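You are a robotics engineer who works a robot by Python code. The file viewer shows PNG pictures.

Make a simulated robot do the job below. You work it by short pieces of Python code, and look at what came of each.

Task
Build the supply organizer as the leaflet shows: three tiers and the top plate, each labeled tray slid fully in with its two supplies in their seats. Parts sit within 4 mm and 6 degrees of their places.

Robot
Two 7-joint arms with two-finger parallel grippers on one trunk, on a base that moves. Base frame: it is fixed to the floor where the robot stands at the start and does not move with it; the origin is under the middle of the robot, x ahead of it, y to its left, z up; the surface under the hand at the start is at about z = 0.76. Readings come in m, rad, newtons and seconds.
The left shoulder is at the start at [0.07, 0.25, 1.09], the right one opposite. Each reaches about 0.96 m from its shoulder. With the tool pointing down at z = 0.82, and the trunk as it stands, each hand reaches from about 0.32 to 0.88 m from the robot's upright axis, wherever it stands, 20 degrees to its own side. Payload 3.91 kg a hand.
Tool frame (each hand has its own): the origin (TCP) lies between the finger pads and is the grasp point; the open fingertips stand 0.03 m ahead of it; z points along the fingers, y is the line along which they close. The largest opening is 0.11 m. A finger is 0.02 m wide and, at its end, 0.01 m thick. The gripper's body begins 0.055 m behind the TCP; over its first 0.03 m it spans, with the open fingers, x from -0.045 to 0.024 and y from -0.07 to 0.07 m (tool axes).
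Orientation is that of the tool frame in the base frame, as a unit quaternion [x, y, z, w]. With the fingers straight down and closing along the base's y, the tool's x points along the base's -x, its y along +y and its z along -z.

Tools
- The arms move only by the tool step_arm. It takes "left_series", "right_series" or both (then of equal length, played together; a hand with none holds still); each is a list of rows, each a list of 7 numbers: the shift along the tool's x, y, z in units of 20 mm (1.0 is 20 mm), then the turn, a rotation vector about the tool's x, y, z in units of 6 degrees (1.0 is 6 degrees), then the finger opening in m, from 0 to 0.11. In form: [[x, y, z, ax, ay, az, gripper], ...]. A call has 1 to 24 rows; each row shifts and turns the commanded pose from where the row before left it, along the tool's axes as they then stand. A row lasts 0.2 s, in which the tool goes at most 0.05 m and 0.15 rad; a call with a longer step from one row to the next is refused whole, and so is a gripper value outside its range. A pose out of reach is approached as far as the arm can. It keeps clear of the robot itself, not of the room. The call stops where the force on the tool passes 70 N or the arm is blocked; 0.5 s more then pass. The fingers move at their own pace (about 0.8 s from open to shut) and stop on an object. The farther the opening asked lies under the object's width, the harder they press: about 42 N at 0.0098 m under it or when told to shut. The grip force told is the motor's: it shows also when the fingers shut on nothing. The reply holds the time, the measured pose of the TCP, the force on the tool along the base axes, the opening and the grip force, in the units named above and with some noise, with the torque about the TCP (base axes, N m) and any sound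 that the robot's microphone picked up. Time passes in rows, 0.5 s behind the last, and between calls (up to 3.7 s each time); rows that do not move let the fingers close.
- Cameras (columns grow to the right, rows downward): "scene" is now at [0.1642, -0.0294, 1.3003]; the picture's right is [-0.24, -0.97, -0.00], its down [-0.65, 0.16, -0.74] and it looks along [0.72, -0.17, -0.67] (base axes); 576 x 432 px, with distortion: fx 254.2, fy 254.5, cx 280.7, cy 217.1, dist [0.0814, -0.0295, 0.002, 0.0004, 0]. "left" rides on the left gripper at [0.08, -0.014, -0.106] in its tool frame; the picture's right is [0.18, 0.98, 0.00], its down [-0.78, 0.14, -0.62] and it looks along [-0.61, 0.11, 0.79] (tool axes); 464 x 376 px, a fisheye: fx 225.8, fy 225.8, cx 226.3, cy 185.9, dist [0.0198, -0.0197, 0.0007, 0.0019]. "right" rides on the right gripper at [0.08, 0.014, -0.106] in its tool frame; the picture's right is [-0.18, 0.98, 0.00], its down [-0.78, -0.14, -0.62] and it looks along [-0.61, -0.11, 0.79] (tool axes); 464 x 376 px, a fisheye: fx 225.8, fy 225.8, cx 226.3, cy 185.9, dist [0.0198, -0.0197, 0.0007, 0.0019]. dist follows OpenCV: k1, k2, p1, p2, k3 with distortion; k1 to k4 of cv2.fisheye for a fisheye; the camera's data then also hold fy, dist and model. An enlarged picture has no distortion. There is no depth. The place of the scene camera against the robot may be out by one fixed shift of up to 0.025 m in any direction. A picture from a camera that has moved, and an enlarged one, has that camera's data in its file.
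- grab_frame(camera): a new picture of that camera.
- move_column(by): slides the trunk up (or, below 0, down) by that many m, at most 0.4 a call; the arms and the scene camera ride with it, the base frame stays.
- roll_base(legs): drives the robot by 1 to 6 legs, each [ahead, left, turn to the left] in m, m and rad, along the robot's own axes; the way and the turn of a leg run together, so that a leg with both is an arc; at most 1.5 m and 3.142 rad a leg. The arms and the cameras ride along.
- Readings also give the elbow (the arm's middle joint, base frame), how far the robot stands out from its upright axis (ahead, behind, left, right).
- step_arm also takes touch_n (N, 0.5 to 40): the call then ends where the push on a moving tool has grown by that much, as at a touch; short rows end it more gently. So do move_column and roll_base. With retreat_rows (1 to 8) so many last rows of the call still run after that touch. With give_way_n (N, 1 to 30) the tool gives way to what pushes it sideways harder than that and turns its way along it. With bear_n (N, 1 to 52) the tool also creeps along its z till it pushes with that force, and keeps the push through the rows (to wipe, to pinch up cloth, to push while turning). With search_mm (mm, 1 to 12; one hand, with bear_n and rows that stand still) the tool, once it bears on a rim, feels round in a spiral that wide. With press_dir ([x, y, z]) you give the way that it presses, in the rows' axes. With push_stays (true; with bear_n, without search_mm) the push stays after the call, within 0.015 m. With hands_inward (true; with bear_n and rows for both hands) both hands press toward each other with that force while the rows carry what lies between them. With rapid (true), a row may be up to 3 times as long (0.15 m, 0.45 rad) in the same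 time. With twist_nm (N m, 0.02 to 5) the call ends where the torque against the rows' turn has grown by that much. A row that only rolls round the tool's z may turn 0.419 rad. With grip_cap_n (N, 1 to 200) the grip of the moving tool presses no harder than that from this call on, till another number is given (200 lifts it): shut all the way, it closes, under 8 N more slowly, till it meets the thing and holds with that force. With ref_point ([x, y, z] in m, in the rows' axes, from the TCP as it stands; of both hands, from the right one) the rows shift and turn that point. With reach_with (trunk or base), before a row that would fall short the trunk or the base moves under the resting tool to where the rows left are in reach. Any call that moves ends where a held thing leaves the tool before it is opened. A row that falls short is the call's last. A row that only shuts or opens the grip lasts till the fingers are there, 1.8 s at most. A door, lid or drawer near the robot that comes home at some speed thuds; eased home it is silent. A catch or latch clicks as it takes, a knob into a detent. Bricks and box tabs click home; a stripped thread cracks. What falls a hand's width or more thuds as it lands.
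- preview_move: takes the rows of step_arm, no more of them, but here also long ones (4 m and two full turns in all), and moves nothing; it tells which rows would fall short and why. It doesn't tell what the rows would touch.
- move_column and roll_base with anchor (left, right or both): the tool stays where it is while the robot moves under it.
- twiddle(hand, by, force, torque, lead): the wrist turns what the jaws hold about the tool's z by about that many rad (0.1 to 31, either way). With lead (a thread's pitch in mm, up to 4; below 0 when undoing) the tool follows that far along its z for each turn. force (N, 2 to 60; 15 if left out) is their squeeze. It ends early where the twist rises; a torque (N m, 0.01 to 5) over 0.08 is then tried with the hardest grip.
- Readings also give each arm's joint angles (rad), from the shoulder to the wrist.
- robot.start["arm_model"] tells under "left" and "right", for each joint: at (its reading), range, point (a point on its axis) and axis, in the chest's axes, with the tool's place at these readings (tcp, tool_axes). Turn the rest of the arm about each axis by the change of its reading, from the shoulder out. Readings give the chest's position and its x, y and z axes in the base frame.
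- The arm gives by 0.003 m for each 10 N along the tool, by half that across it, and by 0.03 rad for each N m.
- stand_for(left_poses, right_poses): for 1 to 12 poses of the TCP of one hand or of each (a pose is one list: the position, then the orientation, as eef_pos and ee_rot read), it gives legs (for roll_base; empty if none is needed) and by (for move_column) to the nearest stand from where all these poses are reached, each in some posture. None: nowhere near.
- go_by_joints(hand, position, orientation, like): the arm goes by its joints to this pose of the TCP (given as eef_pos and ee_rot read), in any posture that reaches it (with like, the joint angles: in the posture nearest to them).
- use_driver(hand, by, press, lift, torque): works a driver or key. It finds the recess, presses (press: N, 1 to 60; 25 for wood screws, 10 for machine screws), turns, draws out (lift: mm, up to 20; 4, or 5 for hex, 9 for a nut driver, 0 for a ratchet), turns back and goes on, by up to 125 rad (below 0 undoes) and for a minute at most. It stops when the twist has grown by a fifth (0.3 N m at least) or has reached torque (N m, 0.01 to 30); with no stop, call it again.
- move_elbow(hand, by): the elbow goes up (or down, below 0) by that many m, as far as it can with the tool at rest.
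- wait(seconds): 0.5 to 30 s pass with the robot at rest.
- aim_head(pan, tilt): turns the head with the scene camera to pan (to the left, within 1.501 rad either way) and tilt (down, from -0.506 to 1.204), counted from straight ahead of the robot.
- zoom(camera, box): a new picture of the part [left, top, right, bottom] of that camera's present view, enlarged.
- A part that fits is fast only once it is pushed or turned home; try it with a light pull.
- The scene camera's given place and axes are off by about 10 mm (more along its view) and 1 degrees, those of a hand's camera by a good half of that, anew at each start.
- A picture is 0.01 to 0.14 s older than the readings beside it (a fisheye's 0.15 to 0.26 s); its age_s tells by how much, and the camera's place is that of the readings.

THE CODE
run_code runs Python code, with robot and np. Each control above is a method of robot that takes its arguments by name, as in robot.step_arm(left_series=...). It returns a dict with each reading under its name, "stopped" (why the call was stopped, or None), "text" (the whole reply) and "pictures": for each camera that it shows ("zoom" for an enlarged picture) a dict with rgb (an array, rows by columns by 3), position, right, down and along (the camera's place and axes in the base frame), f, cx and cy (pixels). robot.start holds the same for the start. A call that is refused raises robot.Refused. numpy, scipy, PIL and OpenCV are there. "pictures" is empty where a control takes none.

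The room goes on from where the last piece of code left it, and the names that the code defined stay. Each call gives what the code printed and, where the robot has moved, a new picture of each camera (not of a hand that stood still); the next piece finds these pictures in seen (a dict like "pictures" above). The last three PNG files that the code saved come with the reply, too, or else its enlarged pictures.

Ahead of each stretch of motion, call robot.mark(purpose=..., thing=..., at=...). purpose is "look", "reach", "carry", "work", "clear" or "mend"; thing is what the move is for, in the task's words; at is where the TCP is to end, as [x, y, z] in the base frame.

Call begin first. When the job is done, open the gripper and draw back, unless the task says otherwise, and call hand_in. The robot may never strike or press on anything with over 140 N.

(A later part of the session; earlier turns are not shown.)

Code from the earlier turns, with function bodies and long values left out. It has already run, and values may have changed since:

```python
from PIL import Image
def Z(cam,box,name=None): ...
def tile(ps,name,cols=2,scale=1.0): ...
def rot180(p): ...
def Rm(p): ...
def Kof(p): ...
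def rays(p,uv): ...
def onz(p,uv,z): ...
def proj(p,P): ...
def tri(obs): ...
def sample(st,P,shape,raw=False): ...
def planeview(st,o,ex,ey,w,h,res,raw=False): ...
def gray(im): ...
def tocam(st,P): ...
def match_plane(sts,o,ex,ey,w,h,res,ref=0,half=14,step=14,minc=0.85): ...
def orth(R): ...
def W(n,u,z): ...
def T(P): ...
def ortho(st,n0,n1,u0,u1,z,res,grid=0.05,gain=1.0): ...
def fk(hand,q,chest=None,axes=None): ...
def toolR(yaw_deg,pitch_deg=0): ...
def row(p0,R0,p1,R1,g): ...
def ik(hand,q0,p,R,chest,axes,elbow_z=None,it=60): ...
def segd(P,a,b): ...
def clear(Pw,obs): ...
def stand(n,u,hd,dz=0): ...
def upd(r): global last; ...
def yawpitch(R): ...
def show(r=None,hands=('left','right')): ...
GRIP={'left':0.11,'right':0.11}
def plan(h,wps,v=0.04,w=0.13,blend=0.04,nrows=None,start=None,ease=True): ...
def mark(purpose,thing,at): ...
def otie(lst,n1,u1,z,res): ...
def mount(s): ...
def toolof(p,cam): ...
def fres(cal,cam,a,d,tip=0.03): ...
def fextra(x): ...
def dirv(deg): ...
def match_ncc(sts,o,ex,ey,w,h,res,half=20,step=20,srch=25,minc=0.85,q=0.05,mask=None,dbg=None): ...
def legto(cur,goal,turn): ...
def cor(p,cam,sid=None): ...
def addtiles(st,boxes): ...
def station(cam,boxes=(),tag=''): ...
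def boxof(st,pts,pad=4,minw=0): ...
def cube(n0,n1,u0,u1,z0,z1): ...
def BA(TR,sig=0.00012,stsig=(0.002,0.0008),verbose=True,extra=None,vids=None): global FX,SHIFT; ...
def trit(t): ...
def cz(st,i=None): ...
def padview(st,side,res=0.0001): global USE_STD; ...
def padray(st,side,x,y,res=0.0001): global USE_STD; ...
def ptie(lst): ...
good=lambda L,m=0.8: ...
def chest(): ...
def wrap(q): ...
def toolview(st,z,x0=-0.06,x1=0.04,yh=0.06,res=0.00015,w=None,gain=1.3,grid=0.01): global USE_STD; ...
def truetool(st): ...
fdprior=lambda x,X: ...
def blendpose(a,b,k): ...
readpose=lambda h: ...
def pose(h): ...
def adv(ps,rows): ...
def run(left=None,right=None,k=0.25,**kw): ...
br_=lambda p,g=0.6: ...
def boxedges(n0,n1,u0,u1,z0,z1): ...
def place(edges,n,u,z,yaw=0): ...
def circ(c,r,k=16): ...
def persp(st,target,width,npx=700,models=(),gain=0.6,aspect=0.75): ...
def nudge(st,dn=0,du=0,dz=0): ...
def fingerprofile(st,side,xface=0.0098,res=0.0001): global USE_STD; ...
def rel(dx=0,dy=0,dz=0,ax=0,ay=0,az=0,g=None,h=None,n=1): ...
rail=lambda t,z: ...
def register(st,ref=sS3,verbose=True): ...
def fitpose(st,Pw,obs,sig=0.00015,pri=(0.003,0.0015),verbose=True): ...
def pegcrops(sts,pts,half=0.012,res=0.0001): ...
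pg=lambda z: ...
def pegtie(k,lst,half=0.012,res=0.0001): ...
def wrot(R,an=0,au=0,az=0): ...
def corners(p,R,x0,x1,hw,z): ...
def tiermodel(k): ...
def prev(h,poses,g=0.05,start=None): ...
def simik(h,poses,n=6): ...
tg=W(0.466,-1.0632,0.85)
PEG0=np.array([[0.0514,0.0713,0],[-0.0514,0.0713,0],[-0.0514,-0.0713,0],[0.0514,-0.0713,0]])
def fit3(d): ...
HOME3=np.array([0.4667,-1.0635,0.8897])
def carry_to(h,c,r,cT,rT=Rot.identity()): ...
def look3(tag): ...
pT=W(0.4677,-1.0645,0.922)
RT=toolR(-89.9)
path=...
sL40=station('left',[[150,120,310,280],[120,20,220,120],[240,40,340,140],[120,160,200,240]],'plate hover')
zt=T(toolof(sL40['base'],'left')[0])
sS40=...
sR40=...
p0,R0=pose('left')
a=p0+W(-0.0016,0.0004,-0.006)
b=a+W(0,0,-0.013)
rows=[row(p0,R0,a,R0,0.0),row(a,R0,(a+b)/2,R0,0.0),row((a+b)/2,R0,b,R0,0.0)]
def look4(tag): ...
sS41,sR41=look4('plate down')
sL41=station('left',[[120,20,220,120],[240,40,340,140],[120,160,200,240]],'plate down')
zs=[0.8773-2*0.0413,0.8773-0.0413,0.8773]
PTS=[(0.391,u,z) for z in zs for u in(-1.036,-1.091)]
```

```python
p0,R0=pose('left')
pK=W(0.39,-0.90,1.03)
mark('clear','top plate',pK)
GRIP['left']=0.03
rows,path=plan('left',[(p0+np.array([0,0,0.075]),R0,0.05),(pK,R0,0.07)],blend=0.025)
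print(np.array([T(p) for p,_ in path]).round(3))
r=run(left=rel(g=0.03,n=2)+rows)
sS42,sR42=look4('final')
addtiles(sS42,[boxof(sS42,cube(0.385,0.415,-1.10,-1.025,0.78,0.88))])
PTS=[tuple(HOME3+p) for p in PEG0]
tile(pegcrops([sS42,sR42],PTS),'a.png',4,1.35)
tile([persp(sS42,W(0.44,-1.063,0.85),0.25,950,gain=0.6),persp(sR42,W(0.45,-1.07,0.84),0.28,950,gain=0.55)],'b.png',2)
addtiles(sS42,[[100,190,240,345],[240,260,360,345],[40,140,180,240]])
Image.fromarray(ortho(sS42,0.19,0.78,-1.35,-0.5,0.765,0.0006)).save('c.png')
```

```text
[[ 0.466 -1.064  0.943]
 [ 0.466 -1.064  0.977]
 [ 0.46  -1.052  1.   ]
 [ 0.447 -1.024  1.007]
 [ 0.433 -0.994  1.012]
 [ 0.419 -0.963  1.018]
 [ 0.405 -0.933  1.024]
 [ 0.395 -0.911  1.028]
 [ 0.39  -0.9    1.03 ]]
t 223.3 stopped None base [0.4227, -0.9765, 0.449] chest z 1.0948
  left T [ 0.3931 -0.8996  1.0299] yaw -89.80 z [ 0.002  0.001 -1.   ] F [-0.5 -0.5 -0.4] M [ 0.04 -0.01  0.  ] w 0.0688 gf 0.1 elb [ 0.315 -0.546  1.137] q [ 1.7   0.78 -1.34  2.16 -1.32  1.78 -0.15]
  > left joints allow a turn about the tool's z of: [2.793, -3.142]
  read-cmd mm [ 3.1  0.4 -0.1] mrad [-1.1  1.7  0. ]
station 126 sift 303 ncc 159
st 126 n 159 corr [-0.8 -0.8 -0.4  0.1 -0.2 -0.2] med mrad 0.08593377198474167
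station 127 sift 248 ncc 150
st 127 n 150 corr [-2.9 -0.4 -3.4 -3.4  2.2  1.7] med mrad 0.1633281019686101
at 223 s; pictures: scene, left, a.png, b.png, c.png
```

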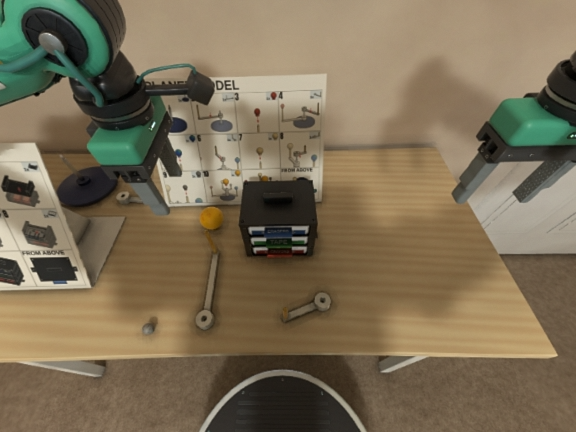

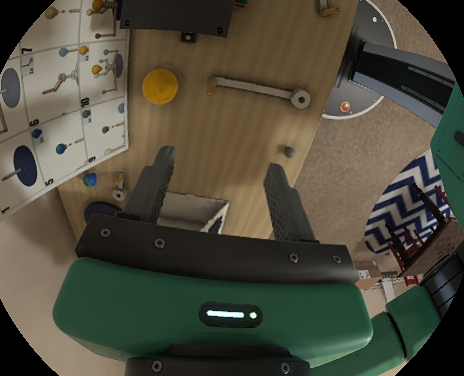

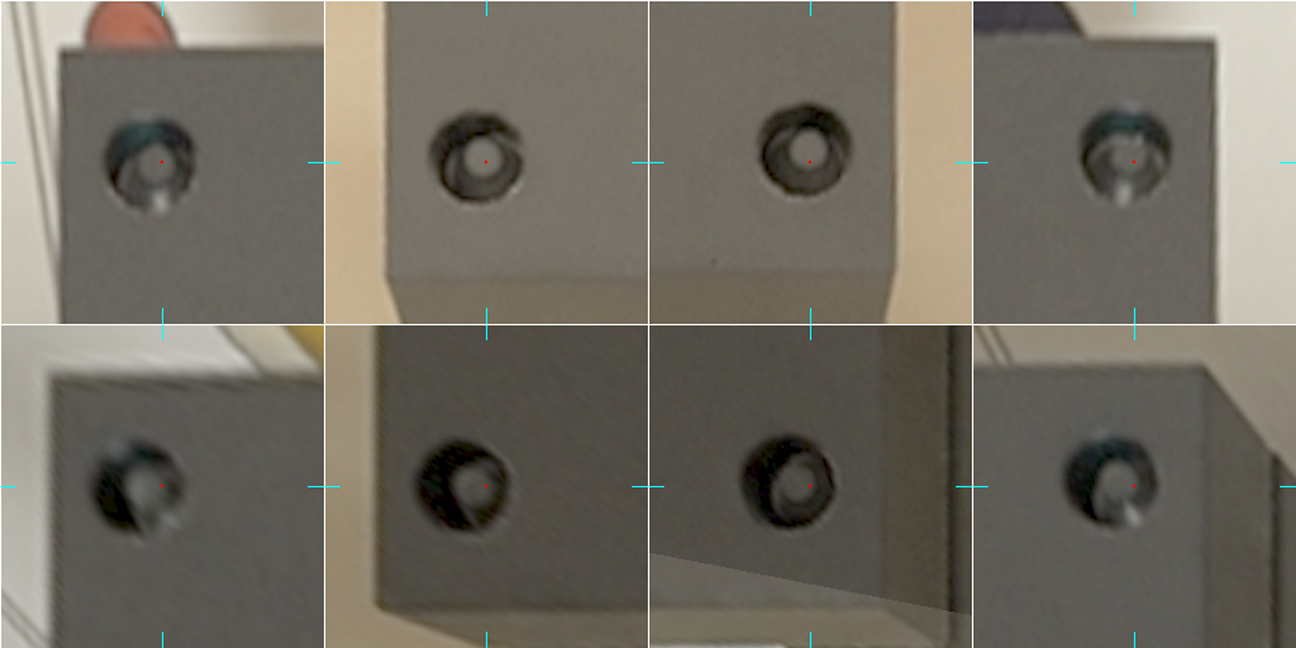

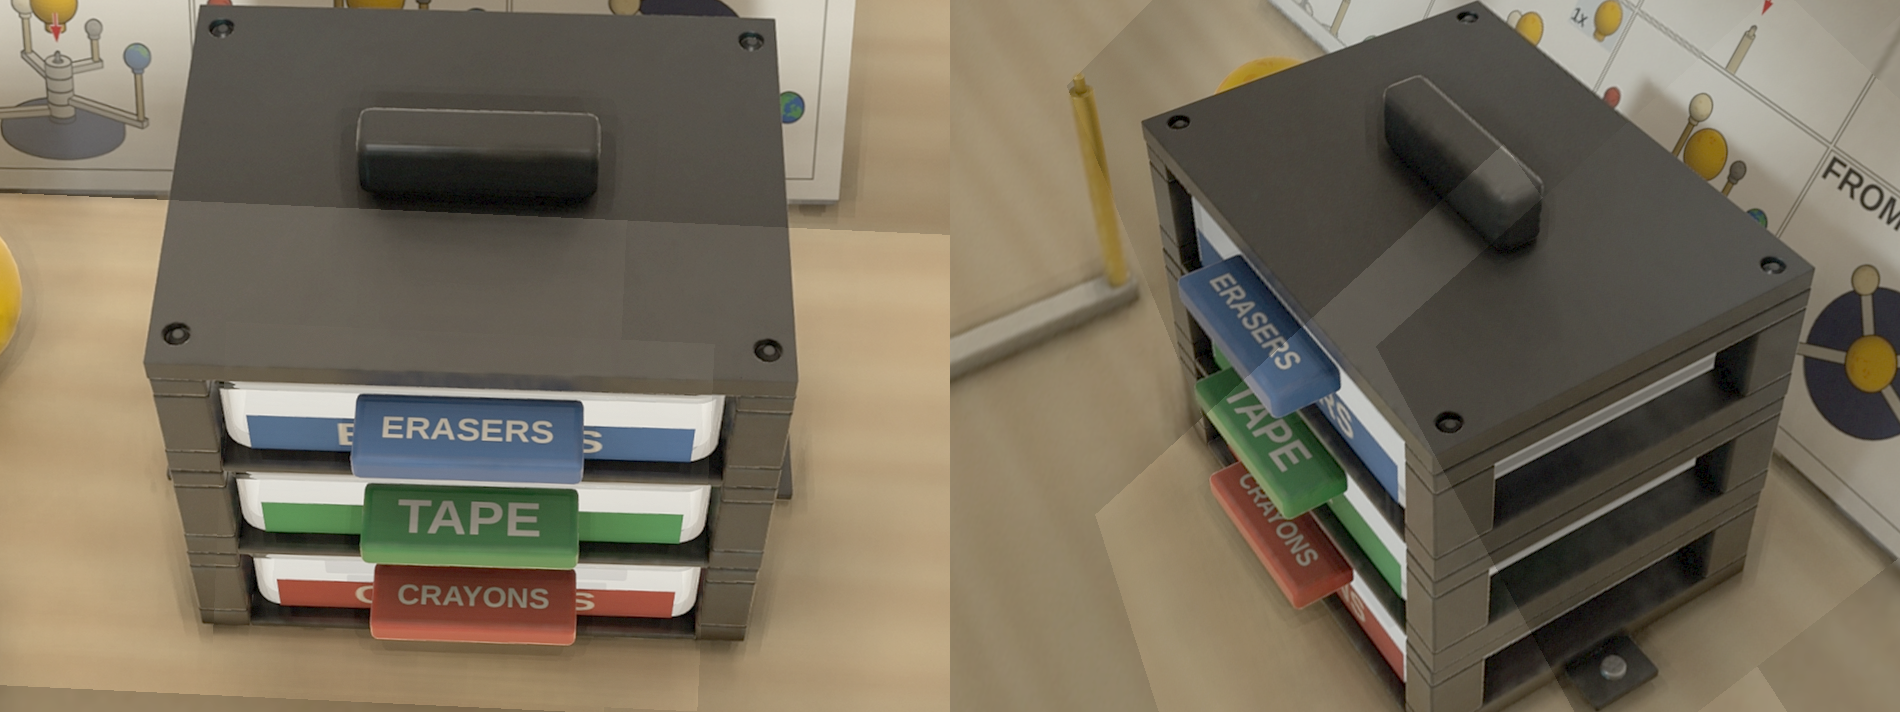

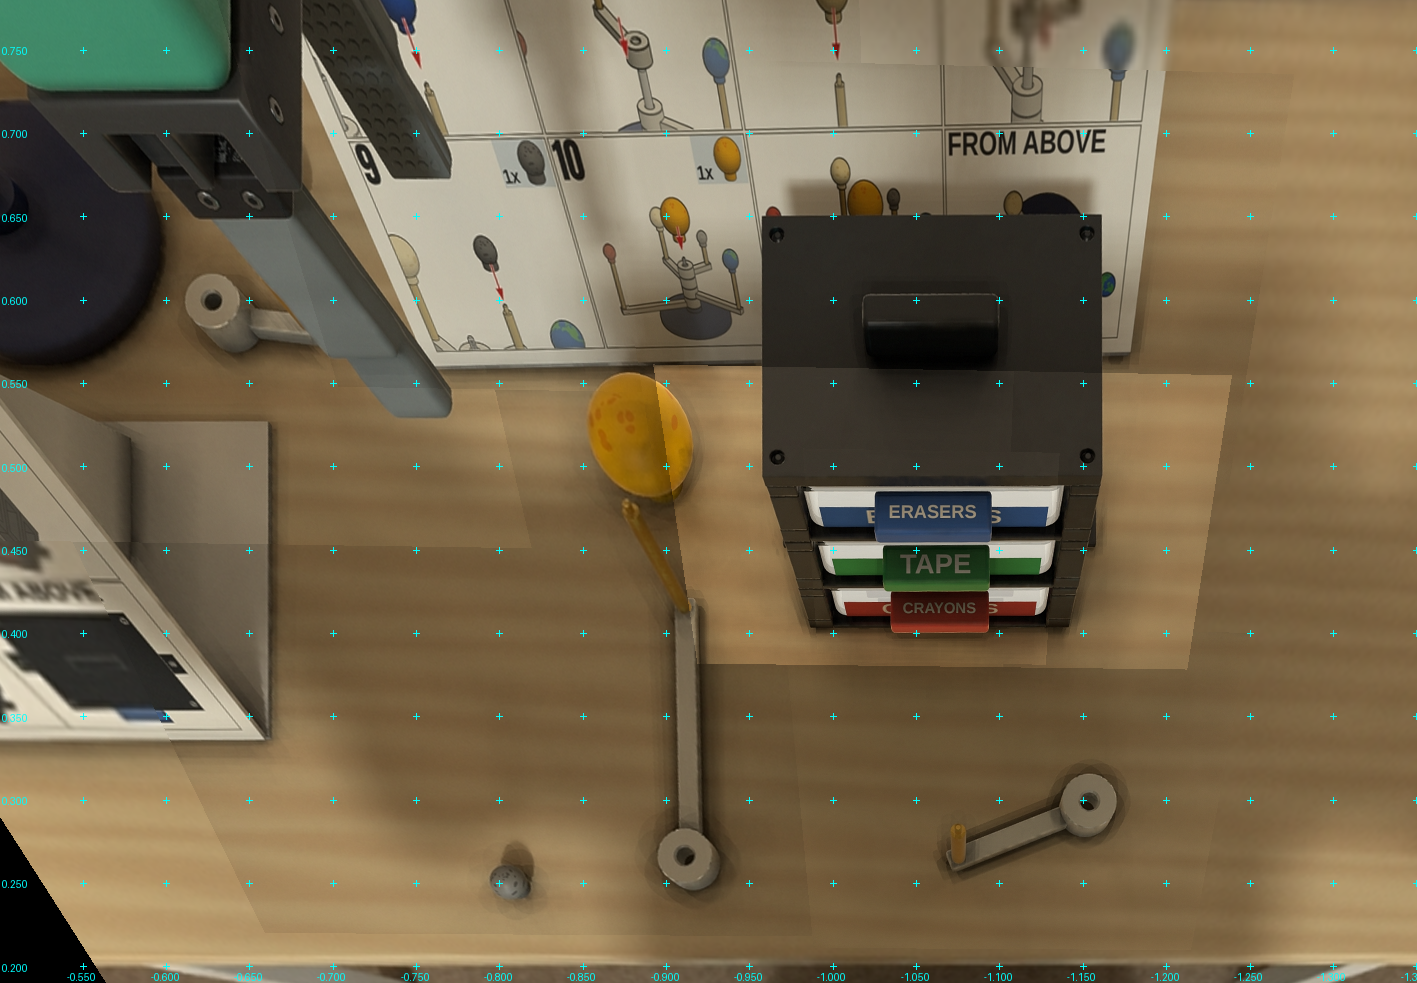

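Request:
hand_in()

```text
Handed in.
```

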